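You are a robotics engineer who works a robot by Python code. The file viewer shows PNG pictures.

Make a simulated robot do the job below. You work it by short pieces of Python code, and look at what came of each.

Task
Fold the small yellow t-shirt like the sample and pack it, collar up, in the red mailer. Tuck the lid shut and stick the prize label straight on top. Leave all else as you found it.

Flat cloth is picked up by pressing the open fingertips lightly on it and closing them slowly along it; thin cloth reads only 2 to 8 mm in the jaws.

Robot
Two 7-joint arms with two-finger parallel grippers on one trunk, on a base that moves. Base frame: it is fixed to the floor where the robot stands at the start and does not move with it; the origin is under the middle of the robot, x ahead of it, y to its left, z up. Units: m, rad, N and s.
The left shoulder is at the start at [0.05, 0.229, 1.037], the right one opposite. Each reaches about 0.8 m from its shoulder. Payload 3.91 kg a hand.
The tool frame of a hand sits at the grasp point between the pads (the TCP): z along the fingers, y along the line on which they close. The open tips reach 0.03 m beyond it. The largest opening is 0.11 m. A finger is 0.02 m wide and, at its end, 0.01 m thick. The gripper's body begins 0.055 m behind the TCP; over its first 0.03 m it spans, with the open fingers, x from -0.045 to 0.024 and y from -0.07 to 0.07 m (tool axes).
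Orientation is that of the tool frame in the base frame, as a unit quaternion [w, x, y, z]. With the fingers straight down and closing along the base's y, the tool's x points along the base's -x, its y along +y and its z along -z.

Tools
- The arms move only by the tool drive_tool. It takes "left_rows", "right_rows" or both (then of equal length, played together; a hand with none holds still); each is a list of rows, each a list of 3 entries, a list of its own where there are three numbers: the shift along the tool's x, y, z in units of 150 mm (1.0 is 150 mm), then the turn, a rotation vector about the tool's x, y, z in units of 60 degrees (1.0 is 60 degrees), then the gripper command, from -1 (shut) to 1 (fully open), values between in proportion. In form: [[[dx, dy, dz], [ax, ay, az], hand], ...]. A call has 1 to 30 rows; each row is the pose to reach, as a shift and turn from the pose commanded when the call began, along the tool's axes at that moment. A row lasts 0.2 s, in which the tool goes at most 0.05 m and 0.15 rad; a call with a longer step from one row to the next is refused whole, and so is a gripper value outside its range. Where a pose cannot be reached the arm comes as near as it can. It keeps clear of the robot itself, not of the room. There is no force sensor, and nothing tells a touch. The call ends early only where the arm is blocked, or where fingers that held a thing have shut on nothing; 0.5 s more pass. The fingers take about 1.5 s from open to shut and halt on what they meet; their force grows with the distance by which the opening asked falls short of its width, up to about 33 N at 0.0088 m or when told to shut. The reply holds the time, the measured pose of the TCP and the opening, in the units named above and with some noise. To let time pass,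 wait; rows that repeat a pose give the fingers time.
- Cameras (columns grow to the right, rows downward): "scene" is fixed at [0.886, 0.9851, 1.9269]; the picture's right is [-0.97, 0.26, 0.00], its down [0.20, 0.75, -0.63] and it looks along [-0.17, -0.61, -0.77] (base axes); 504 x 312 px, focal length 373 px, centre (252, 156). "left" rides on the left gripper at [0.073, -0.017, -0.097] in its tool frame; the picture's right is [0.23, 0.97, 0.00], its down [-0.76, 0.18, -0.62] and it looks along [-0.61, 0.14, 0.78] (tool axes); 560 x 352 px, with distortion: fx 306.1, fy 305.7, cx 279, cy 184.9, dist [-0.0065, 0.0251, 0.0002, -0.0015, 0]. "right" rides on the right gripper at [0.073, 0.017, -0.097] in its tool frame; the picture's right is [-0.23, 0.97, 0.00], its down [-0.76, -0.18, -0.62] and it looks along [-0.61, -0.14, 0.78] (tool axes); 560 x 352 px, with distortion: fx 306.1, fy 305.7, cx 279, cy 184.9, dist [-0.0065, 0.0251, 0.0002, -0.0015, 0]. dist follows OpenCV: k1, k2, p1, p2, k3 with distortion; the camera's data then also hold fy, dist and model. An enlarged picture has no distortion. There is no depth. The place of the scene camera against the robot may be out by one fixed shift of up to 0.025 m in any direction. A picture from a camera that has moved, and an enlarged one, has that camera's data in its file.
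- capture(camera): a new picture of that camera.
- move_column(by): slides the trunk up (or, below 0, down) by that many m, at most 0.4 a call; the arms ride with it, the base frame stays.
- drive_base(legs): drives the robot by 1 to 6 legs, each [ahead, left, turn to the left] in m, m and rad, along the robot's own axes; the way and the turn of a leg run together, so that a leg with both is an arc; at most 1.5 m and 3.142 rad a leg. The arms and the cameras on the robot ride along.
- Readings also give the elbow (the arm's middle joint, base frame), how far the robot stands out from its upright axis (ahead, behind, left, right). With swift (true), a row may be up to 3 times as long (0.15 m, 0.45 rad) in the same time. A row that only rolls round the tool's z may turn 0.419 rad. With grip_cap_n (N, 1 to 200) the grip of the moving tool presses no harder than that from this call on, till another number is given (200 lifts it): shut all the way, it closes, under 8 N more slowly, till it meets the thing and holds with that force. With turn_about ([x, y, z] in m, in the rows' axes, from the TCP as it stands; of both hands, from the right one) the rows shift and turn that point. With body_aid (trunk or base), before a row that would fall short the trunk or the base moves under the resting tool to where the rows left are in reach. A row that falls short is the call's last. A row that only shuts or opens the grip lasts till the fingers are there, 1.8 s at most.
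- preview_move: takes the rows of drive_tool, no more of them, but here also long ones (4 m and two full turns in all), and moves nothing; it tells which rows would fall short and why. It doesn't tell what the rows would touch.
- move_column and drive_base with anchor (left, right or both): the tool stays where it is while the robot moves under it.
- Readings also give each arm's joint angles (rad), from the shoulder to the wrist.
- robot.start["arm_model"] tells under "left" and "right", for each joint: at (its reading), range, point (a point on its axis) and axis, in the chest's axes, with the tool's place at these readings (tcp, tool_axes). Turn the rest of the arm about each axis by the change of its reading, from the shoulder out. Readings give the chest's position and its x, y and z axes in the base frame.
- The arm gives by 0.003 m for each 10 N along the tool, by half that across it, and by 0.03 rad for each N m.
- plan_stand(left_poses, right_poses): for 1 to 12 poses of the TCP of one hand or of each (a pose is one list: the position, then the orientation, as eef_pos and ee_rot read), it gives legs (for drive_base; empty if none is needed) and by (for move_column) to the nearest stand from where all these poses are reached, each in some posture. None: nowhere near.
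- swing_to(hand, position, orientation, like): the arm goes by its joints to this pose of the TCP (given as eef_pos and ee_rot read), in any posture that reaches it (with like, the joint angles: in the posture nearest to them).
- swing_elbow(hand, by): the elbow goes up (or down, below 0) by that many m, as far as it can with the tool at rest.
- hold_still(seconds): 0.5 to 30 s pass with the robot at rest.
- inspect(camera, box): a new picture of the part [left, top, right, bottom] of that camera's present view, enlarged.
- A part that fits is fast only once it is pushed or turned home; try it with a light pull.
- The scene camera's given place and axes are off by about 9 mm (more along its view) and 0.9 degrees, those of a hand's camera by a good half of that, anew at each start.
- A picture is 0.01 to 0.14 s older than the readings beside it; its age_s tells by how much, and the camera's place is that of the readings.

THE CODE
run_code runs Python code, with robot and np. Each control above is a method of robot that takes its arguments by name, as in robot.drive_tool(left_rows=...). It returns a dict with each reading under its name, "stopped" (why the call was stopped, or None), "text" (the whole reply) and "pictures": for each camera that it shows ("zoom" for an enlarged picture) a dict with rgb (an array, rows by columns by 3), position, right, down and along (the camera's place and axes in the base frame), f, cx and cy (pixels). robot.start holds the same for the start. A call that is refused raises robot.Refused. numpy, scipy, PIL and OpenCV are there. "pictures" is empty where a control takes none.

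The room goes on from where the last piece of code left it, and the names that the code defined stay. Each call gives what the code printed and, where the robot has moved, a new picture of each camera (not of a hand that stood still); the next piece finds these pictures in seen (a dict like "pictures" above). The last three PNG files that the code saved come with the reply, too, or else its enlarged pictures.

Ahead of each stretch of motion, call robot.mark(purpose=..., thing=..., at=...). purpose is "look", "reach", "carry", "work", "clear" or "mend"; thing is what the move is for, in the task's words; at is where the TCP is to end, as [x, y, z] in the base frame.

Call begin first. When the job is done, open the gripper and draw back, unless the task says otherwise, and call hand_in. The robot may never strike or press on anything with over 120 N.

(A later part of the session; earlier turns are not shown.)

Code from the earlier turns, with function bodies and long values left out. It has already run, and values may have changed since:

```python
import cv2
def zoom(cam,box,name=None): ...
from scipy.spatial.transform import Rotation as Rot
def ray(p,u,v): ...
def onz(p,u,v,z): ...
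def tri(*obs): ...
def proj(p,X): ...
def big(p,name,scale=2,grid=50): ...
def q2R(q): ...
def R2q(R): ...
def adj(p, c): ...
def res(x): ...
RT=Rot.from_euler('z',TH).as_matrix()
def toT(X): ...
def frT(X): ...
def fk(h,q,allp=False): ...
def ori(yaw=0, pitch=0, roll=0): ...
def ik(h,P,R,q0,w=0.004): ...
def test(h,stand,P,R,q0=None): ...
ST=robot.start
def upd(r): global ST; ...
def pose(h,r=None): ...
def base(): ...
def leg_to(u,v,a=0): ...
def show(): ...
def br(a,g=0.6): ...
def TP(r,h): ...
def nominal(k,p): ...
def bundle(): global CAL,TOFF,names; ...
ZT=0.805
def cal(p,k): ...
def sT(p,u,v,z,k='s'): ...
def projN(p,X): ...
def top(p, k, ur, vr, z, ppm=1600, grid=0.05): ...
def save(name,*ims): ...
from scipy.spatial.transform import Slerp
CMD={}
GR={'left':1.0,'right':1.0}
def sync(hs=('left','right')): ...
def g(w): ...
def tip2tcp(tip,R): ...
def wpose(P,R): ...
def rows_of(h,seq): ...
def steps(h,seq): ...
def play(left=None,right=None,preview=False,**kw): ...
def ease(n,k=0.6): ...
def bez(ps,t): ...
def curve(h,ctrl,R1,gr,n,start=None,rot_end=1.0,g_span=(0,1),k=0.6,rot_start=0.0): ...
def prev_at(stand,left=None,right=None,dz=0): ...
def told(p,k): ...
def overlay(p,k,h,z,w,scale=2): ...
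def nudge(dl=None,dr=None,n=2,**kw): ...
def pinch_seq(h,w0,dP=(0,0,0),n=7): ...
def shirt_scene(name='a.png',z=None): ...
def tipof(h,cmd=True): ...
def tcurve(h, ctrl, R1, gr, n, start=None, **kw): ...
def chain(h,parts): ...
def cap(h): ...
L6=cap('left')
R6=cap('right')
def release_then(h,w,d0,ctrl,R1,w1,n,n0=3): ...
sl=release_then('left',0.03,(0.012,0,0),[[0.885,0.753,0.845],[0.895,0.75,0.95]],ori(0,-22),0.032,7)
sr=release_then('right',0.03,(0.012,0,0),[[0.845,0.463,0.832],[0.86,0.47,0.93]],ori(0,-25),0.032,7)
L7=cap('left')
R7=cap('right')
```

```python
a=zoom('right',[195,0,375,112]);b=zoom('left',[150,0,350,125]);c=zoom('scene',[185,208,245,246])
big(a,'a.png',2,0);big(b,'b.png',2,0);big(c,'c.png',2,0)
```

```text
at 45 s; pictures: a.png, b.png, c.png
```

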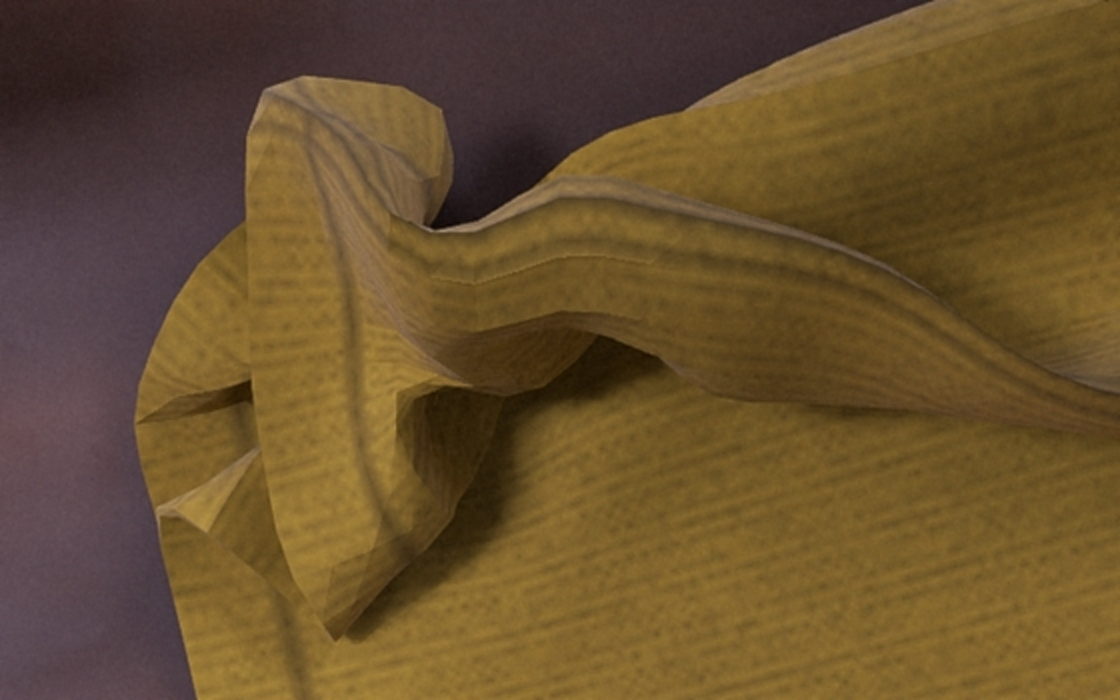

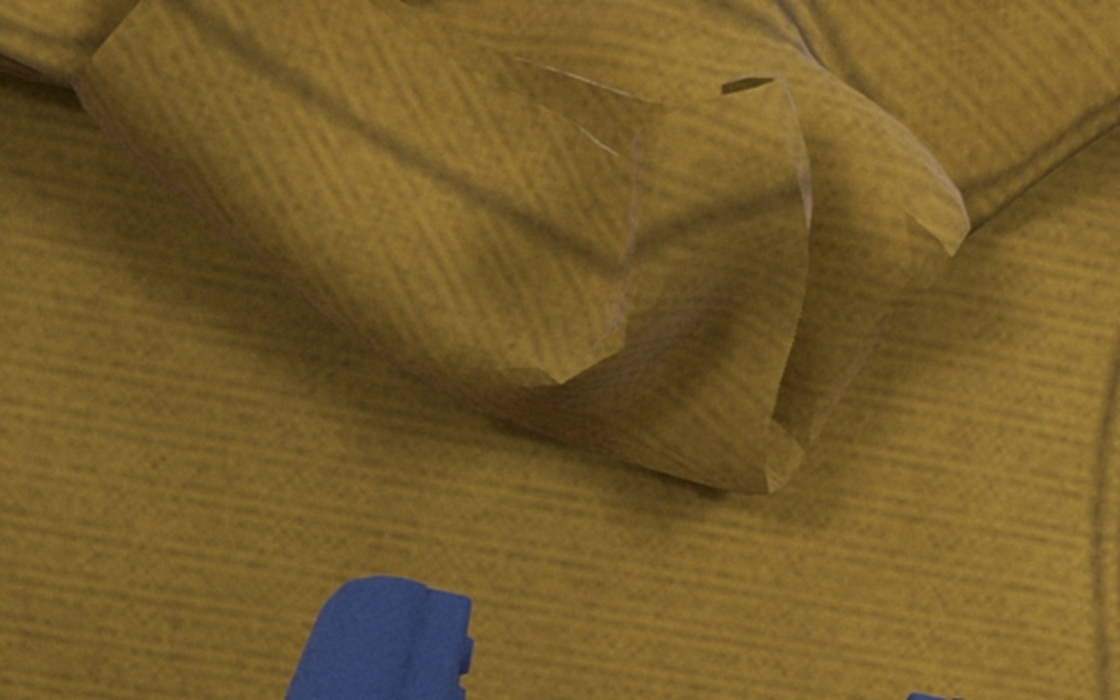

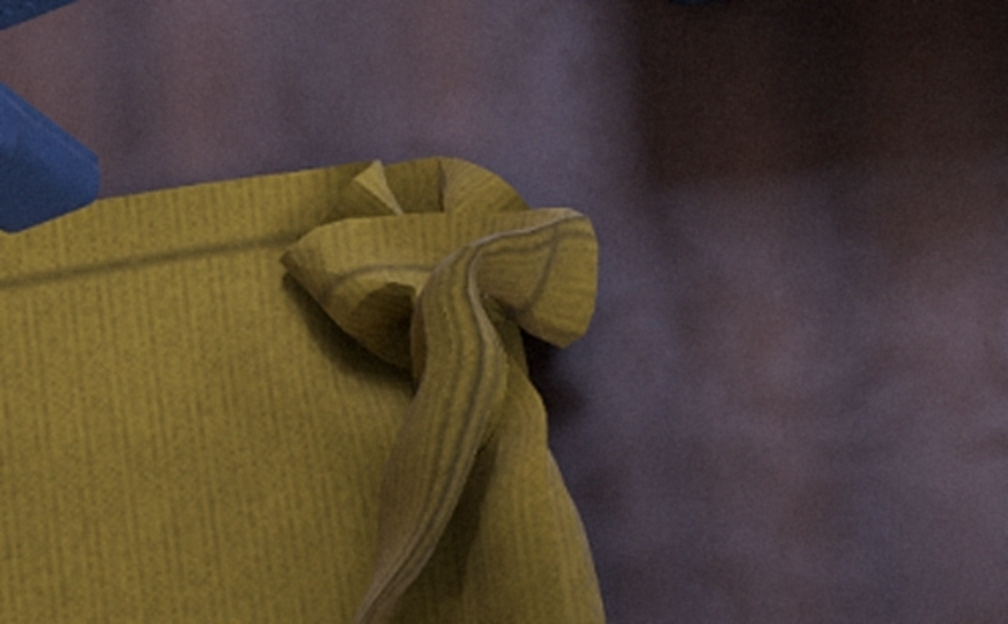

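```python
hz,sz_,lz=a,c,b
def t2(*obs):
    X,e=tri(*[(cal(p,k),u,v) for p,k,u,v in obs]);return toT(X),e
for n,(u1,v1,u2,v2) in dict(K=(268,92,582,211),T=(337,637,282,260),lob=(445,115,570,345),neck=(432,230,482,290),s1=(565,178,495,340),pk=(158,514,377,162),f=(138,420,440,160),k2=(400,395,412,285)).items():
    print(n,*t2((hz,'r',u1/2,v1/2),(sz_,'s',u2/2,v2/2)))
for n,(u,v) in dict(tip=(780,78),front=(770,490),shoulder=(955,250),pit=(75,85),mid=(560,382)).items():
    print(n,[sT(lz,u/2,v/2,z,'l') for z in(0.815,0.83)])
print(cal(lz,'l')['position']@RT)
```

```text
K [0.7637 0.4458 0.8288] [0.0021, 0.0021]
T [0.8252 0.4369 0.811 ] [0.002, 0.002]
lob [0.7679 0.4657 0.8134] [0.0006, 0.0006]
neck [0.7846 0.4628 0.8339] [0.0014, 0.0014]
s1 [0.7838 0.4792 0.8419] [0.0024, 0.0024]
pk [0.8042 0.4152 0.8072] [0.0019, 0.0019]
f [0.7913 0.4144 0.8033] [0.0018, 0.0018]
k2 [0.7991 0.4535 0.8227] [0.002, 0.002]
tip [array([0.8164, 0.7601, 0.815 ]), array([0.8199, 0.759 , 0.83  ])]
front [array([0.8705, 0.7708, 0.815 ]), array([0.8709, 0.7691, 0.83  ])]
shoulder [array([0.8323, 0.79  , 0.815 ]), array([0.8349, 0.7872, 0.83  ])]
pit [array([0.8395, 0.6663, 0.815 ]), array([0.8417, 0.6705, 0.83  ])]
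mid [array([0.8624, 0.7374, 0.815 ]), array([0.8633, 0.7376, 0.83  ])]
[0.8785 0.74   1.0827]
at 45 s; pictures: none, as the robot has not moved
```

```python
robot.mark(purpose='mend',thing='bunched hem corner and cuff of the t-shirt',at=frT([0.79,0.76,0.88]).tolist())
Rl=ori(0,38);Rr=ori(0,35)
gl=np.array([0.828,0.758,0.823]);grr=np.array([0.772,0.451,0.821])
sl=tcurve('left',[[0.80,0.755,0.92],gl-Rl[:,2]*0.04],Rl,g(0.036),10)
sr=tcurve('right',[[0.76,0.46,0.91],grr-Rr[:,2]*0.04],Rr,g(0.046),10)
play(sl,sr,preview=True)
r=play(sl,sr)
lz2=zoom('left',[150,50,390,200]);hz2=zoom('right',[150,70,390,220])
big(lz2,'a.png');big(hz2,'b.png')
```

```text
left 10 max step [0.023 0.139]
right 10 max step [0.023 0.139]
right hand would fall short: row 10 (row 10: joint 4 at its end (1 is at the shoulder); short by 0.005 m and 0.035 rad; the last pose is in reach with the trunk moved by -0.05 m; with body_aid the robot looks for a place from which the rows are in reach)
left at [0.785  0.7579 0.8779] lag [ 0.1 -0.1 -0.3] rot err [ 0.002 -0.004 -0.002] w 0.0357
right at [0.7341 0.4513 0.8827] lag [2.2 0.3 4.4] rot err [ 0.001  0.026 -0.   ] w 0.0444
t 47.8 chest z 1.0371
at 48 s; pictures: scene, right, left, a.png, b.png
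```

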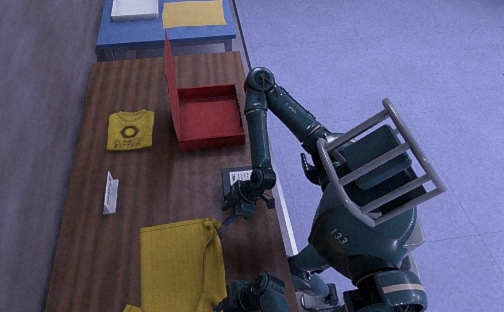

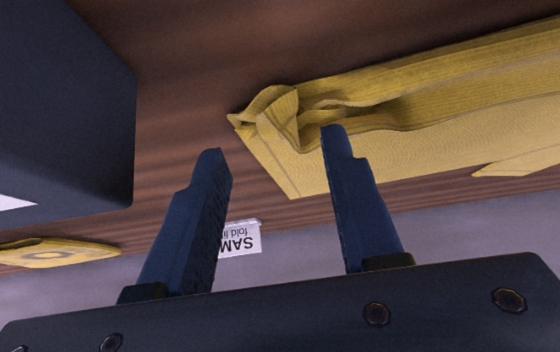

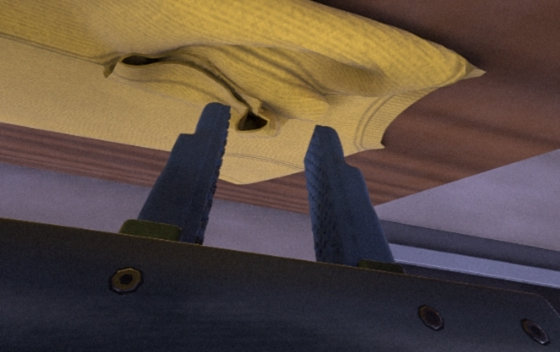

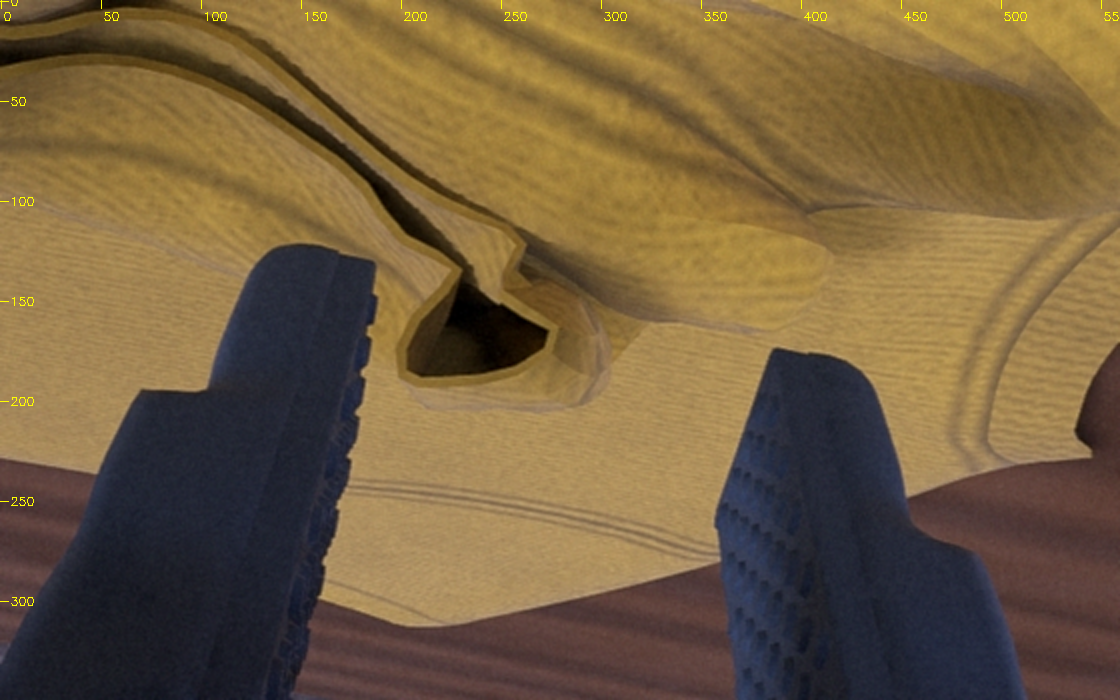

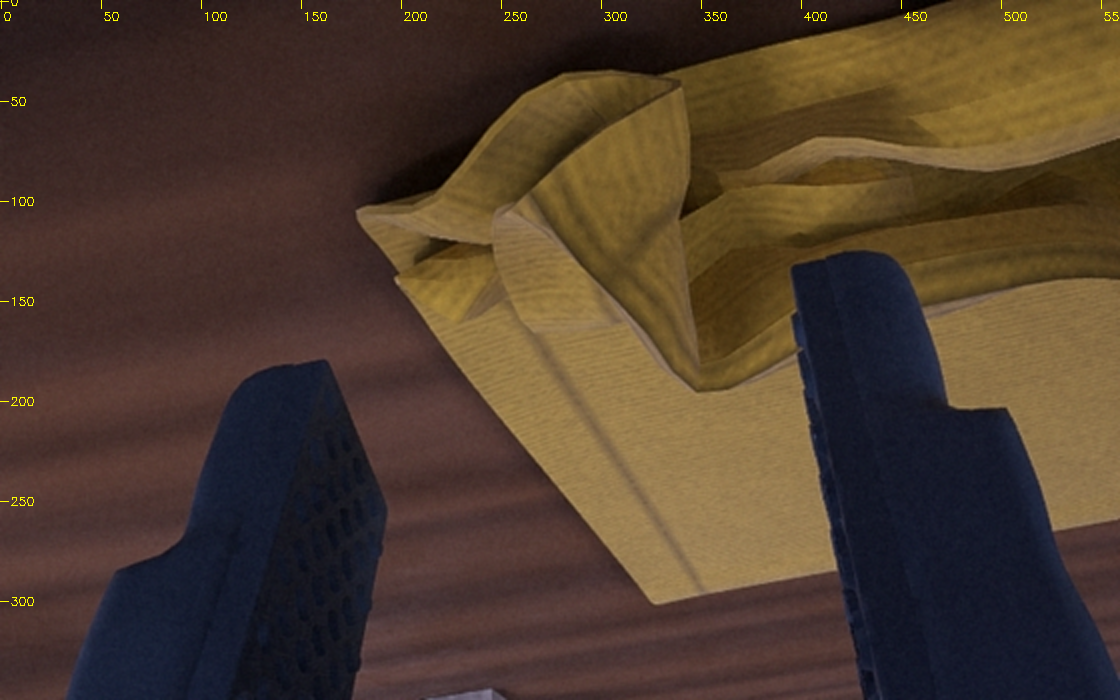

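```python
def t2t(*obs):
    X,e=tri(*[(told(p,k),u,v) for p,k,u,v in obs]);return toT(X),e
print('tip',t2t((lz,'l',390,39),(lz2,'l',274,166)),t2t((lz,'l',330,52),(lz2,'l',203,183)))
print('shoulder',t2t((lz,'l',477,125),(lz2,'l',415,125)))
print('K',t2t((hz,'r',134,46),(hz2,'r',252,105)),'lob',t2t((hz,'r',222,57),(hz2,'r',340,41)))
def fingers_on(p,k,tip,R,w,scale=2):
    im=cv2.resize(p['rgb'],None,fx=scale,fy=scale,interpolation=cv2.INTER_CUBIC);c=told(p,k)
    for s in(-1,1):
        q=[np.array(tip)+R@[a,s*w/2,b] for a,b in((.01,0),(.01,-0.02),(-.01,-0.02),(-.01,0))]
        pp=np.array([proj(c,frT(a)) for a in q])*scale
        cv2.polylines(im,[pp.astype(np.int32)],True,(255,0,0),1);cv2.line(im,tuple(pp[0].astype(int)),tuple(pp[3].astype(int)),(0,255,255),2)
    return im
print(tipof('left',False),tipof('right',False))
gl=np.array([0.832,0.755,0.827])
save('a.png',fingers_on(lz2,'l',gl,Rl,0.036)[:,200:900],fingers_on(hz2,'r',grr,Rr,0.044)[:,300:1000])
```

```text
tip (array([0.8207, 0.7569, 0.841 ]), [0.0009, 0.0009]) (array([0.8281, 0.7424, 0.8451]), [0.0009, 0.0009])
shoulder (array([0.8309, 0.7893, 0.8176]), [0.0018, 0.0018])
K (array([0.7658, 0.4462, 0.825 ]), [0.0033, 0.0033]) lob (array([0.7693, 0.467 , 0.8107]), [0.0013, 0.0013])
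[0.8036 0.7579 0.8543] [0.7507 0.4513 0.8577]
at 48 s; pictures: a.png
```

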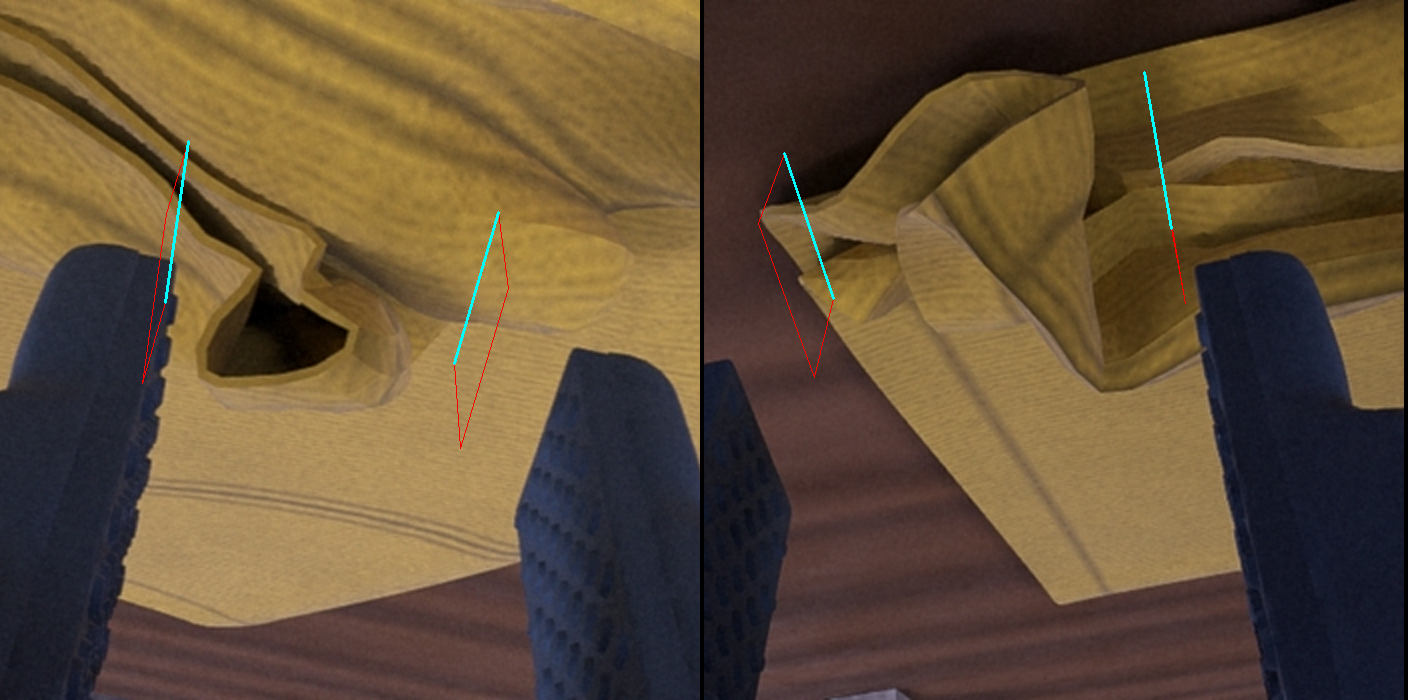

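```python
sync(['right'])
gl=np.array([0.833,0.751,0.835]);grr=np.array([0.771,0.449,0.822]);Rr=ori(0,33)
sl=tcurve('left',[gl],Rl,GR['left'],4);sr=tcurve('right',[grr],Rr,g(0.042),4)
r=play(sl,sr)
lz3=zoom('left',[150,50,390,200]);hz3=zoom('right',[150,70,390,220])
save('a.png',lz3['rgb'],hz3['rgb'])
```

```text
left at [0.8151 0.7505 0.859 ] lag [ 0.5 -0.5  0.4] rot err [ 0.002 -0.002 -0.002] w 0.0357
right at [0.7551 0.4491 0.847 ] lag [ 0.4  0.1 -0.2] rot err [ 0.     0.003 -0.   ] w 0.0415
t 48.9 chest z 1.0363
at 49 s; pictures: scene, right, left, a.png
```

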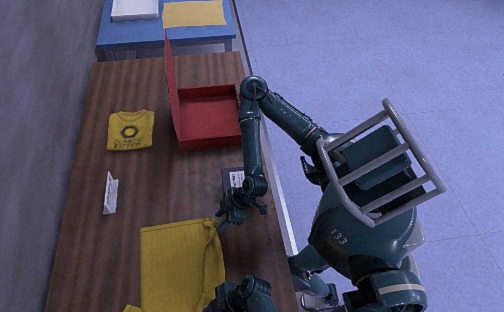

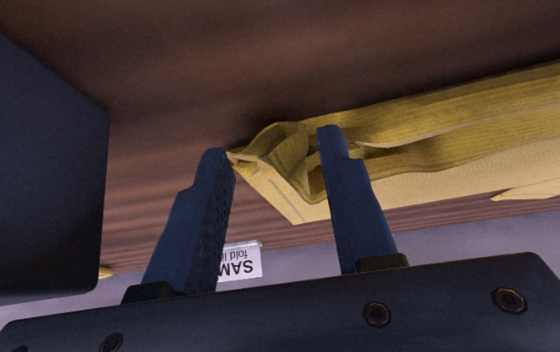

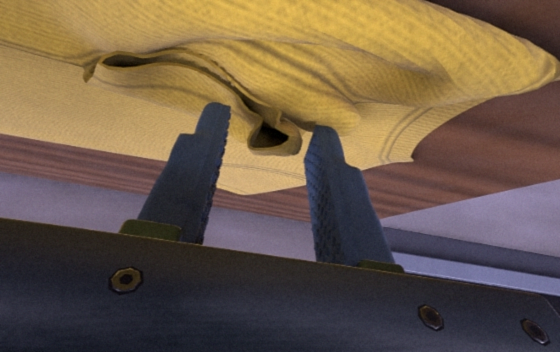

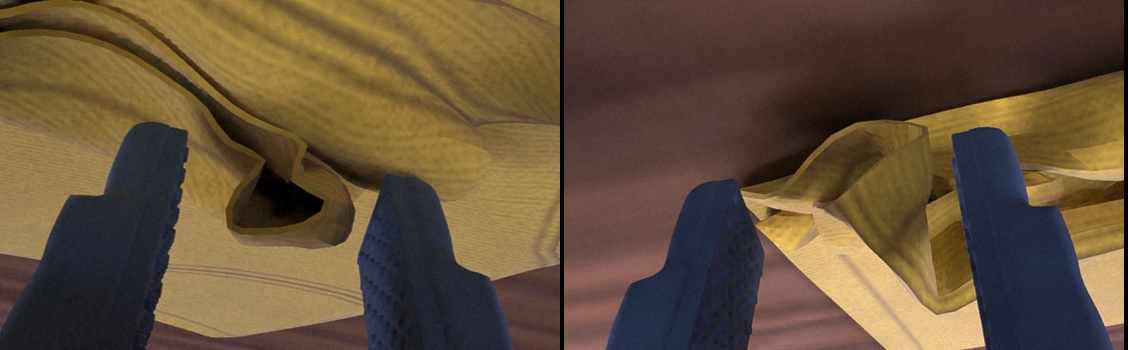

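```python
def grip(l=None,r=None,**kw):
    return play(None if l is None else [(*CMD['left'],l)],None if r is None else [(*CMD['right'],r)],**kw)
r=grip(-1,-1)
if ST['left_width']>0.0012 and ST['right_width']>0.0012:
    sl=tcurve('left',[[0.86,0.752,0.86],[0.895,0.755,0.85],[0.905,0.757,0.832]],ori(0,-22),-1,13,k=0.5)
    sr=tcurve('right',[[0.785,0.44,0.85],[0.82,0.428,0.845],[0.832,0.426,0.826]],ori(0,-44),-1,13,k=0.5)
    p=play(sl,sr,preview=True)
    if 'every row' in p['text']:
        r=play(sl,sr)
        zs9=shirt_scene()
        L7=cap('left');R7=cap('right')
        save('b.png',top(L7,'l',(0.72,1.02),(0.55,0.92),ZT+.008,1900),top(R7,'r',(0.72,1.02),(0.34,0.66),ZT+.008,1900))
```

```text
left at [0.8152 0.7505 0.8588] lag [ 0.6 -0.5  0.2] rot err [ 0.002 -0.002 -0.002] w 0.0026
right at [0.755  0.4491 0.847 ] lag [ 0.3  0.1 -0.2] rot err [ 0.     0.003 -0.   ] w 0.0023
t 49.9 chest z 1.0363
left 13 max step [0.011 0.103]
right 13 max step [0.011 0.133]
every row is in reach
left at [0.9159 0.7564 0.8608] lag [-0.3 -0.6  1. ] rot err [-0.    -0.003 -0.004] w 0.0026
right at [0.8526 0.4265 0.8477] lag [-0.3  0.5  0.1] rot err [0.002 0.004 0.001] w 0.0023
t 53.0 chest z 1.037
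at 53 s; pictures: scene, right, left, a.png, b.png
```

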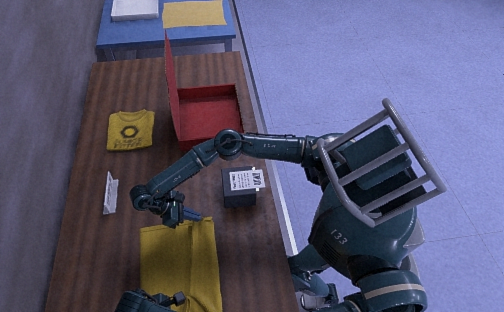

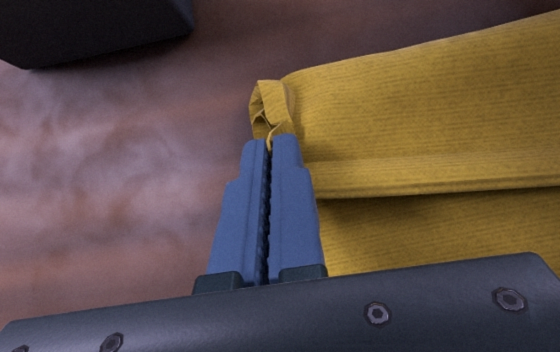

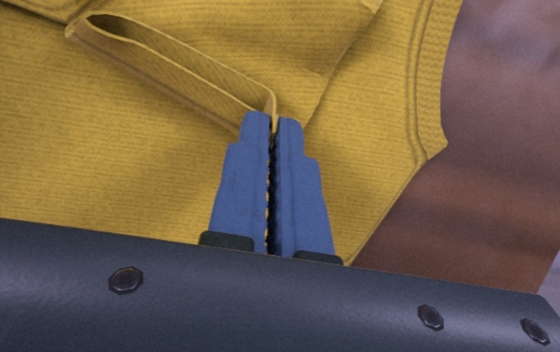

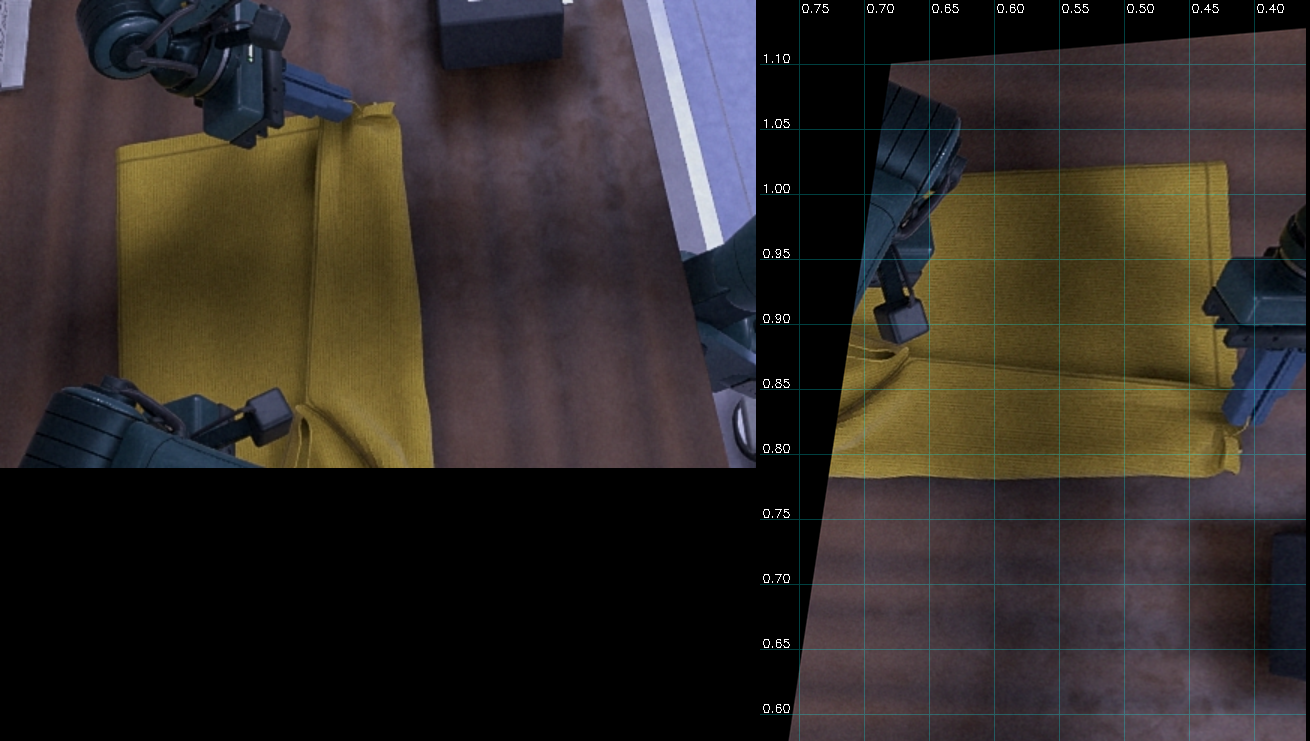

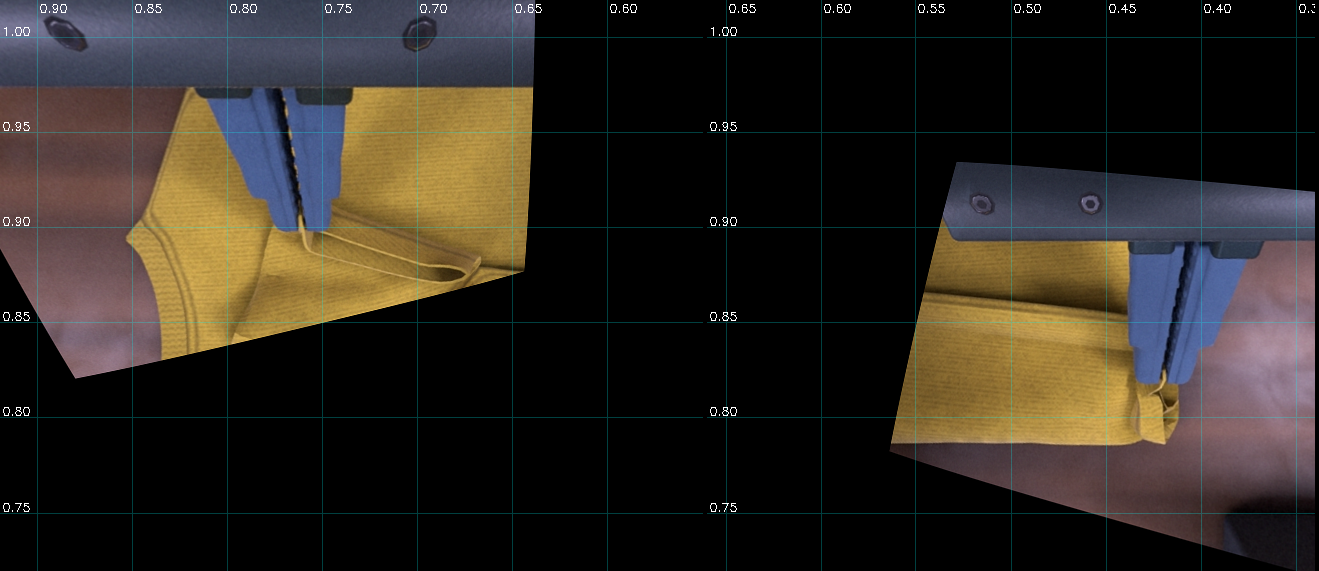

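```python
from scipy.interpolate import CubicSpline, PchipInterpolator
def spl(h,way,n,k=0.5,start=None,tip=True):
    # way: list of (point, R, grip); even steps of the parameter through the waypoints
    P0,R0,g0=start if start is not None else (*CMD[h],GR[h])
    Ps=np.array([P0+(R0[:,2]*0.03 if tip else 0)]+[w[0] for w in way],float);Rs=[R0]+[w[1] for w in way];gs=[g0]+[w[2] for w in way]
    t=np.linspace(0,1,len(Ps));cs=PchipInterpolator(t,Ps);sl=Slerp(t,Rot.from_matrix(Rs));out=[]
    for e in np.clip(ease(n,k),0,1):
        R=sl(e).as_matrix();P=cs(e);out.append((tip2tcp(P,R) if tip else P,R,float(np.interp(e,t,gs))))
    return out
Z=0.807
robot.mark(purpose='mend',thing='reopen the near flap to set its fold line',at=frT([0.635,0.742,0.90]).tolist())
sl=spl('left',[([u,v,Z+h],ori(0,p),-1) for u,v,h,p in((0.89,0.75,0.09,-20),(0.845,0.745,0.148,-15),(0.783,0.742,0.163,-10),(0.712,0.742,0.148,-4),(0.663,0.742,0.115,0),(0.636,0.742,0.068,2))],14,k=0.4)
sr=spl('right',[([u,v,Z+h],ori(0,p),-1) for u,v,h,p in((0.829,0.429,0.042,-34),(0.812,0.43,0.062,-22),(0.785,0.43,0.069,-10),(0.755,0.43,0.062,0),(0.732,0.43,0.047,8),(0.718,0.43,0.028,14))],14,k=0.4)
p=play(sl,sr,preview=True)
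if 'every row' in p['text']:
    r=play(sl,sr)
    zs9=shirt_scene()
    L7=cap('left');R7=cap('right')
    save('b.png',top(L7,'l',(0.62,0.92),(0.55,0.92),ZT+.005,1900),top(R7,'r',(0.62,0.92),(0.34,0.66),ZT+.005,1900))
```

```text
left 14 max step [0.04  0.055]
right 14 max step [0.019 0.11 ]
every row is in reach
left at [0.6349 0.7423 0.9047] lag [-0.   0.3 -0.3] rot err [-0.002 -0.001 -0.   ] w 0.0026
right at [0.711  0.4297 0.8644] lag [ 0.3 -0.3  0.3] rot err [0.003 0.006 0.002] w 0.0023
t 56.6 chest z 1.038
at 57 s; pictures: scene, right, left, a.png, b.png
```

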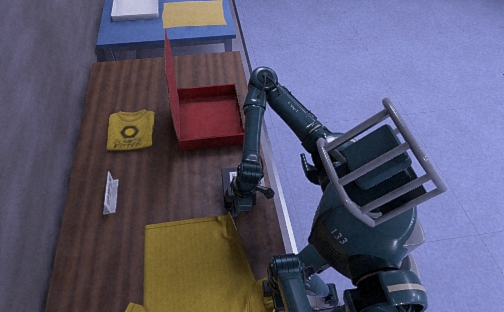

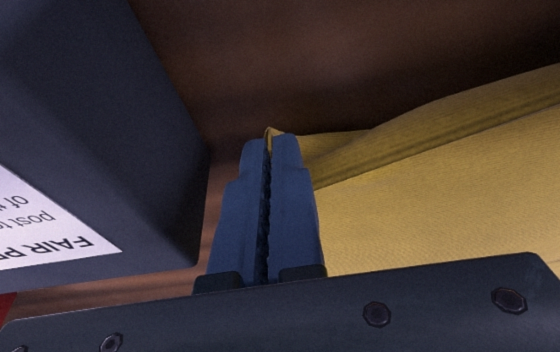

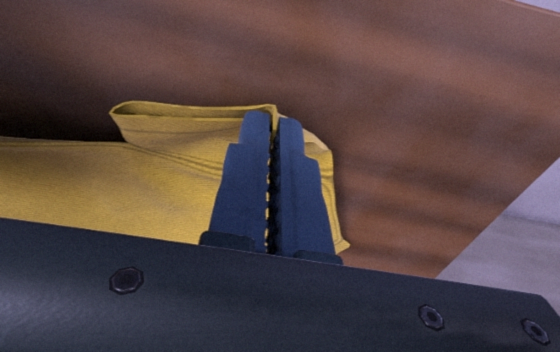

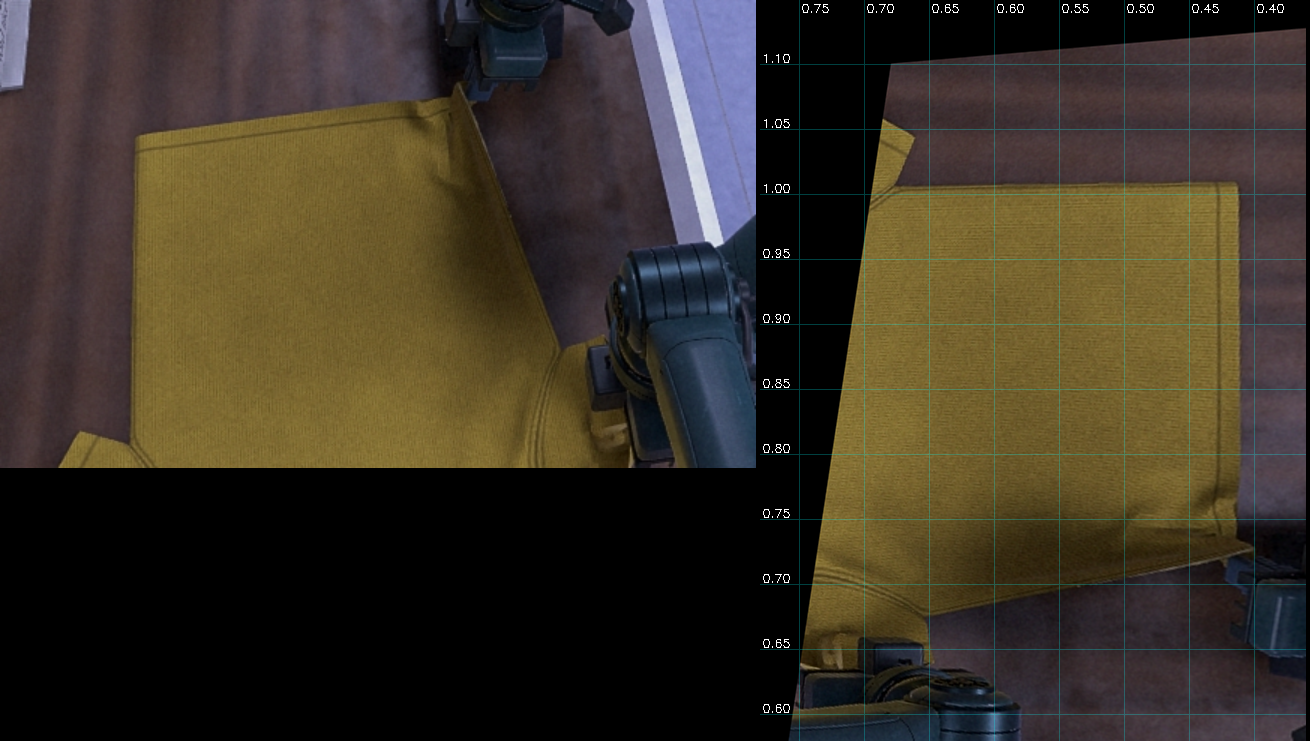

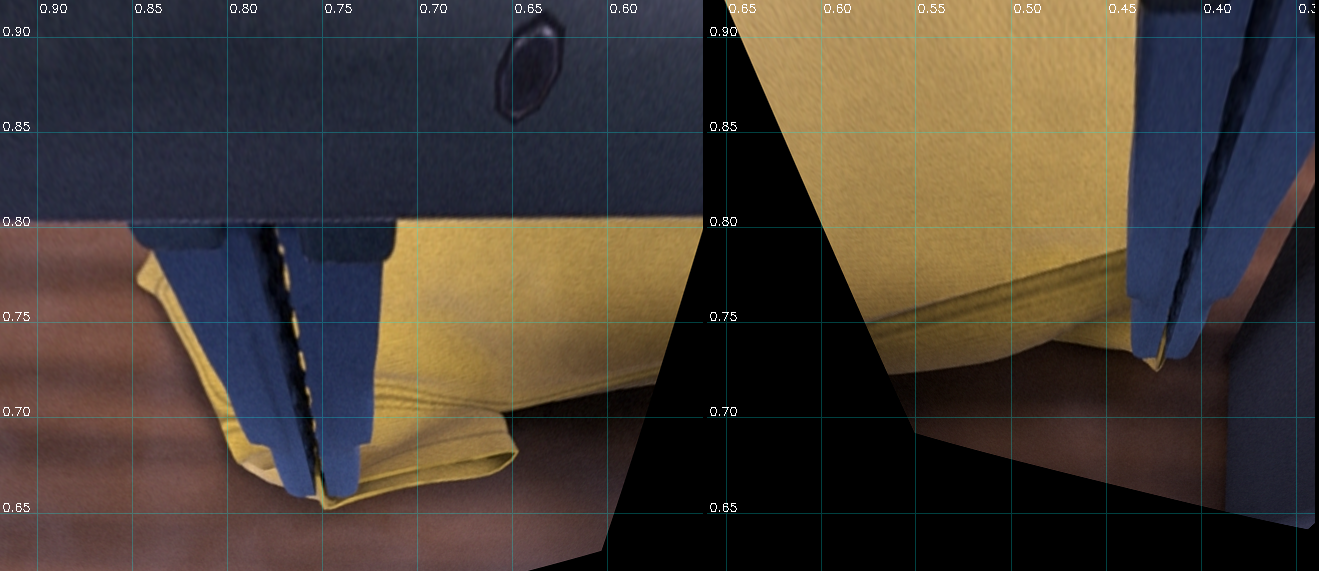

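```python
robot.mark(purpose='work',thing='fold the near side of the t-shirt in',at=frT([0.86,0.742,0.865]).tolist())
sl=spl('left',[([u,v,Z+h],ori(0,p),-1) for u,v,h,p in((0.685,0.742,0.09,-5),(0.745,0.742,0.095,-14),(0.80,0.742,0.075,-25),(0.843,0.742,0.035,-36))],12,k=0.5)
sr=spl('right',[([u,v,Z+h],ori(0,p),-1) for u,v,h,p in((0.732,0.428,0.038,0),(0.752,0.426,0.04,-16),(0.77,0.425,0.034,-32),(0.785,0.424,0.022,-48))],12,k=0.5)
p=play(sl,sr,preview=True)
def look2(uL=(0.70,0.98),vL=(0.55,0.92),vR=(0.34,0.66),z=.007):
    global zs9,L7,R7
    zs9=shirt_scene()
    L7=cap('left');R7=cap('right')
    save('b.png',top(L7,'l',uL,vL,ZT+z,1900),top(R7,'r',uL,vR,ZT+z,1900))
if 'every row' in p['text']:
    r=play(sl,sr);look2()
```

```text
left 12 max step [0.028 0.082]
right 12 max step [0.012 0.119]
every row is in reach
left at [0.8607 0.7419 0.8666] lag [ 0.1 -0.1  0.3] rot err [-0.003 -0.003  0.001] w 0.0026
right at [0.8071 0.4241 0.8493] lag [-0.2  0.1  0.2] rot err [-0.002 -0.    -0.003] w 0.0023
t 59.6 chest z 1.0381
at 60 s; pictures: scene, right, left, a.png, b.png
```

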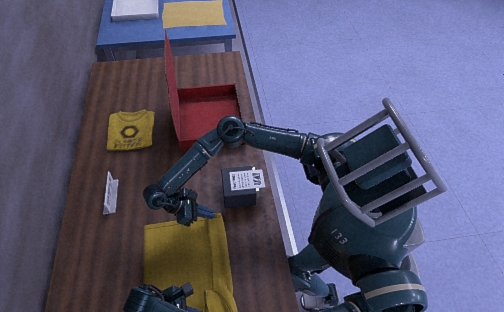

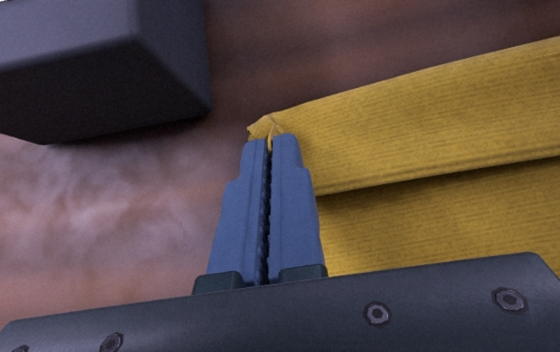

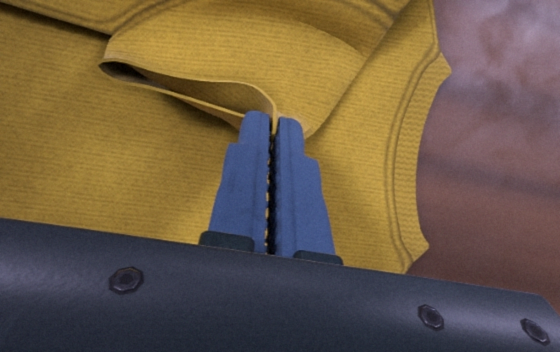

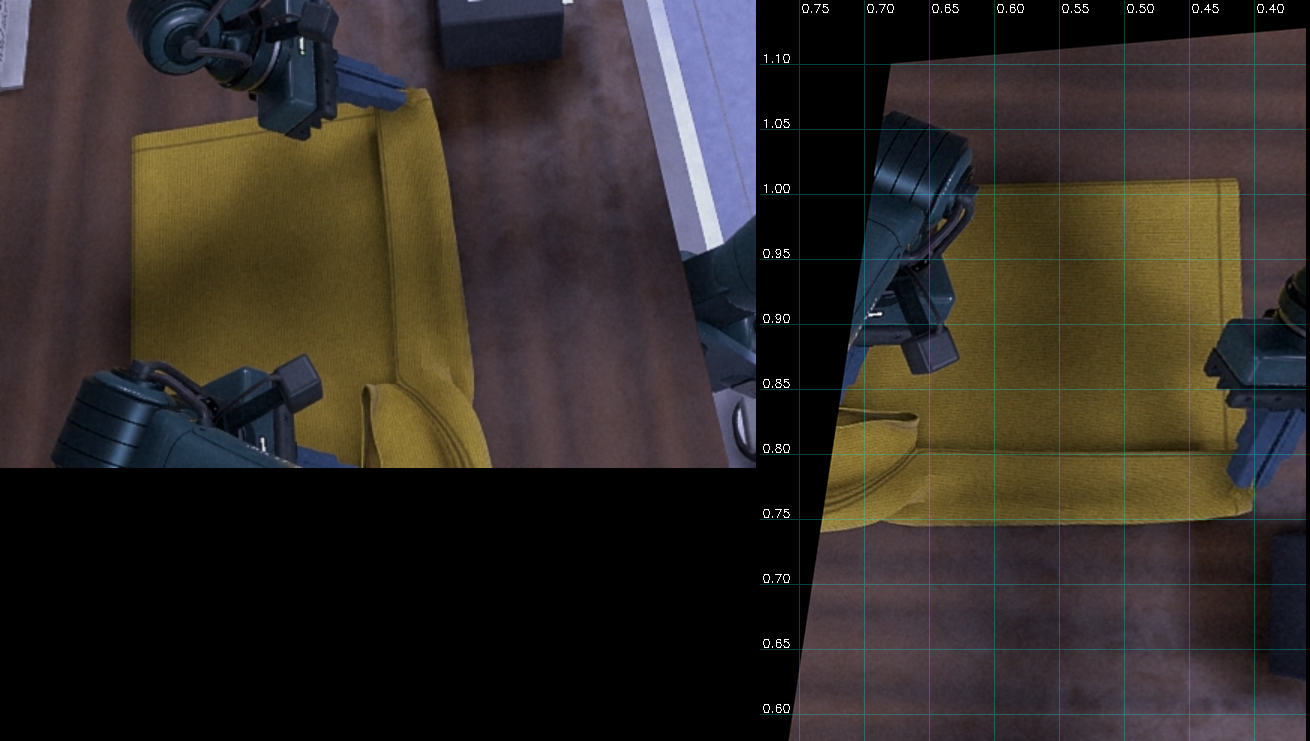

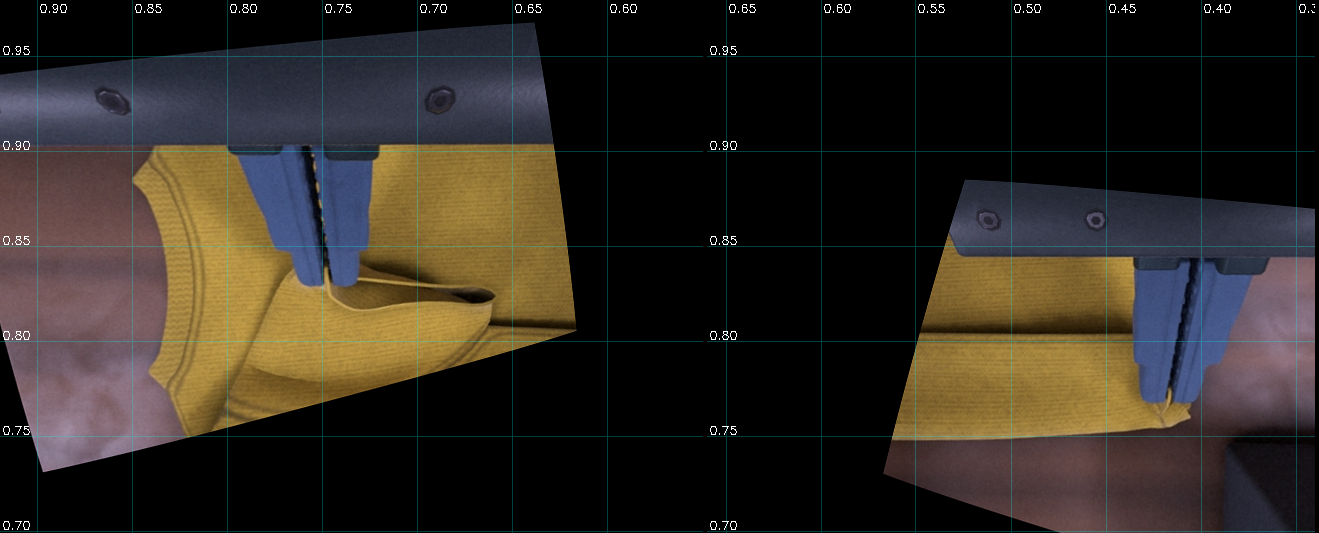

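```python
sl=tcurve('left',[[0.862,0.741,Z+0.024]],ori(0,-37),-1,3)
sr=tcurve('right',[[0.797,0.421,Z+0.018]],ori(0,-52),-1,3)
p=play(sl,sr,preview=True)
if 'every row' in p['text']:
    r=play(sl,sr)
    robot.mark(purpose='clear',thing='near flap of the t-shirt',at=frT([0.90,0.745,0.97]).tolist())
    sl=release_then('left',0.024,(0.008,0,0.003),[[0.89,0.742,0.85],[0.885,0.745,0.95]],ori(0,-24),0.03,7,n0=2)
    sr=release_then('right',0.024,(0.01,0,0.003),[[0.84,0.422,0.845],[0.86,0.44,0.93]],ori(0,-25),0.03,7,n0=2)
    p=play(sl,sr,preview=True)
    if 'every row' in p['text']:
        r=play(sl,sr);look2(uL=(0.72,1.05))
```

```text
left 3 max step [0.01  0.008]
right 3 max step [0.006 0.03 ]
every row is in reach
left at [0.8805 0.7407 0.8553] lag [ 0.4 -0.3  0.3] rot err [-0.002 -0.006  0.001] w 0.0026
right at [0.8212 0.421  0.8436] lag [0.6 0.  0.1] rot err [0.    0.003 0.   ] w 0.0023
t 60.8 chest z 1.0378
left 9 max step [0.023 0.043]
right 9 max step [0.024 0.09 ]
every row is in reach
left at [0.8969 0.7453 0.9777] lag [-0.3  0.3  0.3] rot err [-0.004 -0.002  0.   ] w 0.031
right at [0.8737 0.4409 0.9576] lag [1.  0.9 0.4] rot err [-0.003  0.004 -0.002] w 0.0304
t 63.2 chest z 1.0357
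at 63 s; pictures: scene, right, left, a.png, b.png
```

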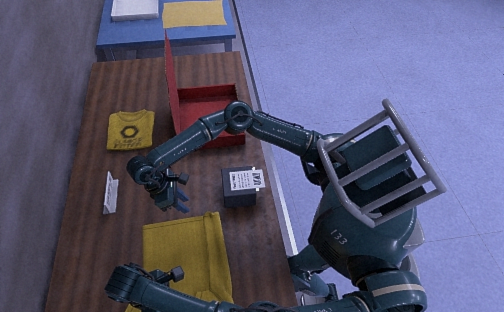

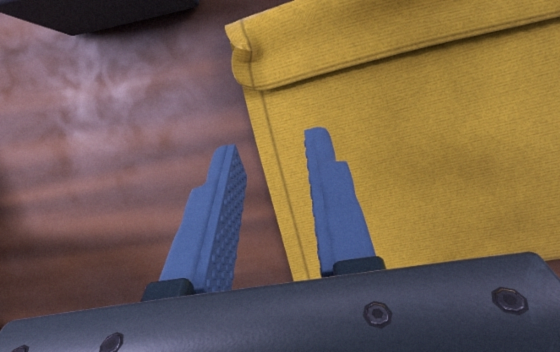

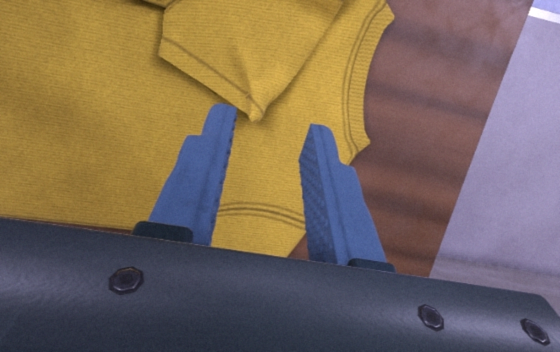

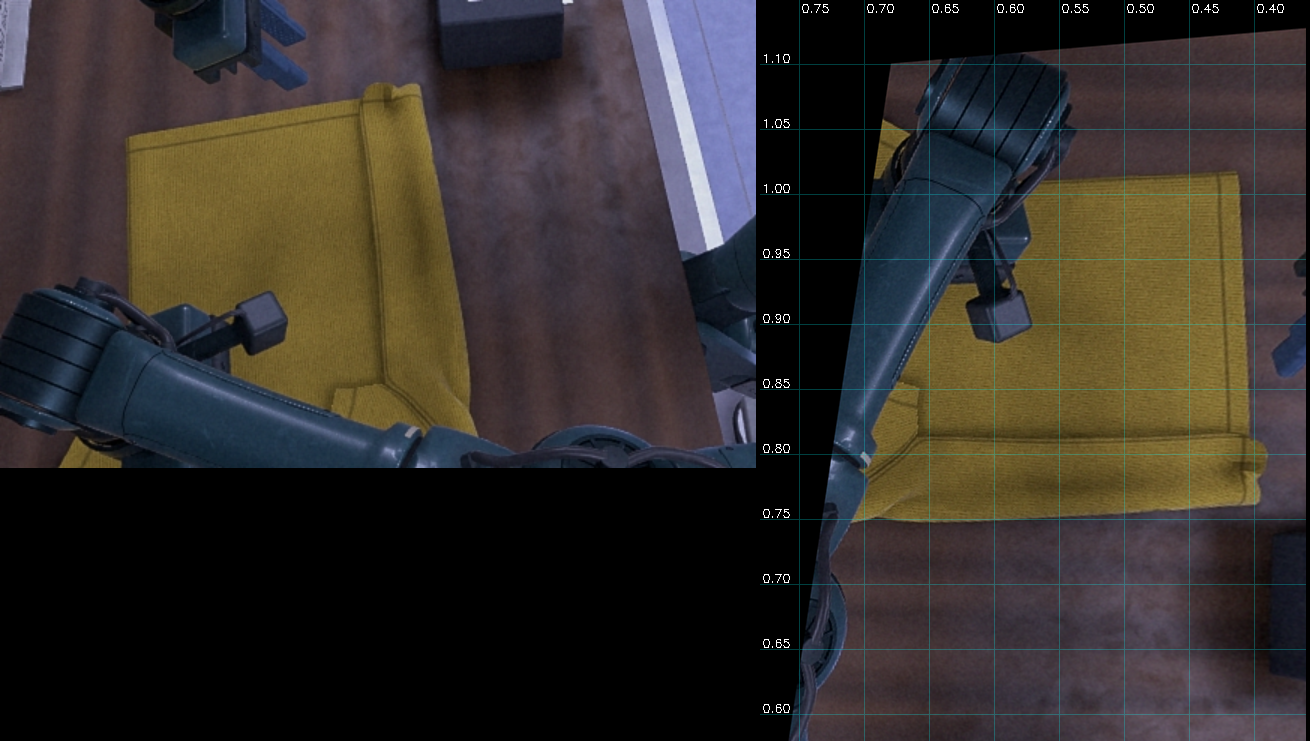

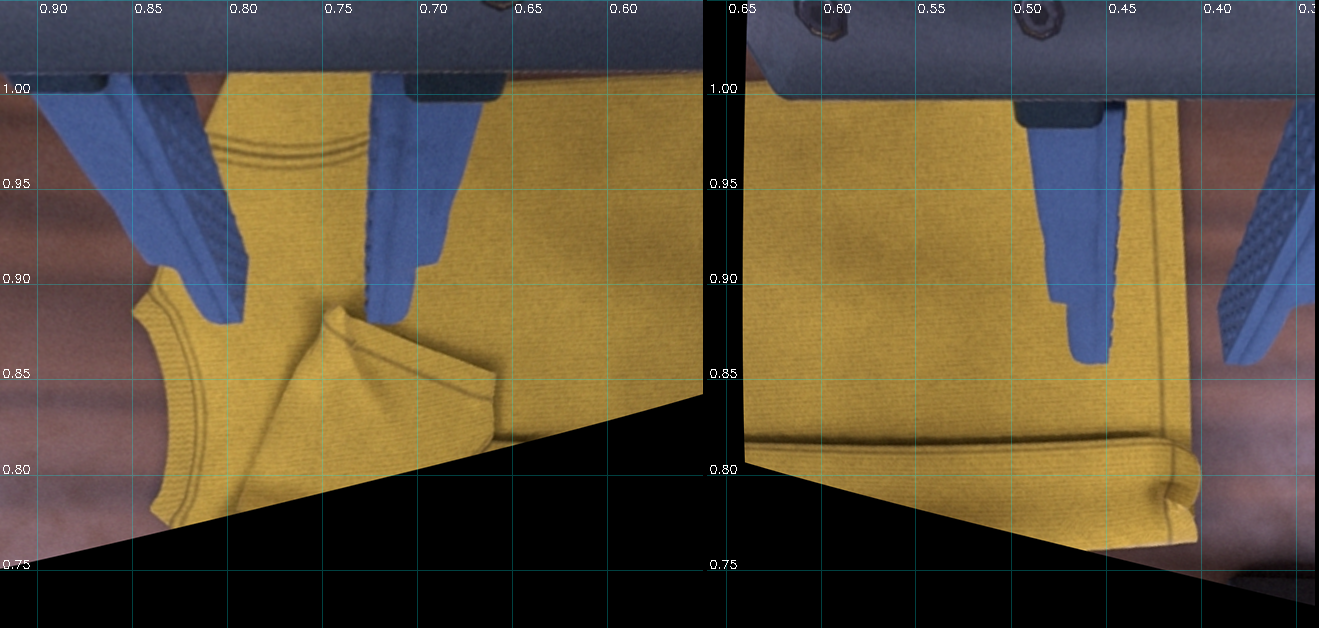

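```python
LP=[(tip2tcp([1.068,0.735,Z+.03],ori(90,3)),ori(90,3)),(tip2tcp([1.068,0.735,Z],ori(90,2)),ori(90,2)),(tip2tcp([0.93,0.735,Z+.10],ori(90,22)),ori(90,22)),(tip2tcp([0.80,0.735,Z+.025],ori(90,40)),ori(90,40))]
RP=[(tip2tcp([1.0,0.425,Z+.03],ori(-90,0)),ori(-90,0)),(tip2tcp([1.0,0.425,Z],ori(-90,0)),ori(-90,0)),(tip2tcp([0.94,0.425,Z+.04],ori(-90,22)),ori(-90,22)),(tip2tcp([0.895,0.425,Z+.018],ori(-90,40)),ori(-90,40))]
u0,v0,_=base()
def prev_at(stand,left=None,right=None,dz=0):
    u0,v0,_=base();d=np.array([stand[0]-u0,stand[1]-v0,dz])
    kw={h+'_rows':rows_of(h,[(P-d,R,0) for P,R in s]) for h,s in(('left',left),('right',right)) if s is not None}
    t=robot.preview_move(**kw)['text'];print(stand,dz,t);return t
for st in((0.40,0.55),(0.415,0.55),(0.425,0.55)):
    prev_at(st,LP,RP)
zt=zoom('scene',[270,190,400,312]);big(dict(rgb=br(zt['rgb'],0.65)),'a.png',2,0)
```

```text
(0.4, 0.55) 0 left hand would fall short: row 4 (row 4: joint 4 at its end (1 is at the shoulder); short by 0.012 m and 0.017 rad; the last pose is in reach with the trunk moved by 0.05 m; with body_aid the robot looks for a place from which the rows are in reach)
(0.415, 0.55) 0 left hand would fall short: row 4 (row 4: joint 4 at its end (1 is at the shoulder); short by 0.026 m and 0.052 rad; the last pose is in reach with the trunk moved by 0.1 m; with body_aid the robot looks for a place from which the rows are in reach)
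(0.425, 0.55) 0 left hand would fall short: row 4 (row 4: joint 4 at its end (1 is at the shoulder); short by 0.035 m and 0.07 rad; the last pose is in reach with the trunk moved by 0.1 m; with body_aid the robot looks for a place from which the rows are in reach)
at 63 s; pictures: scene, a.png
```

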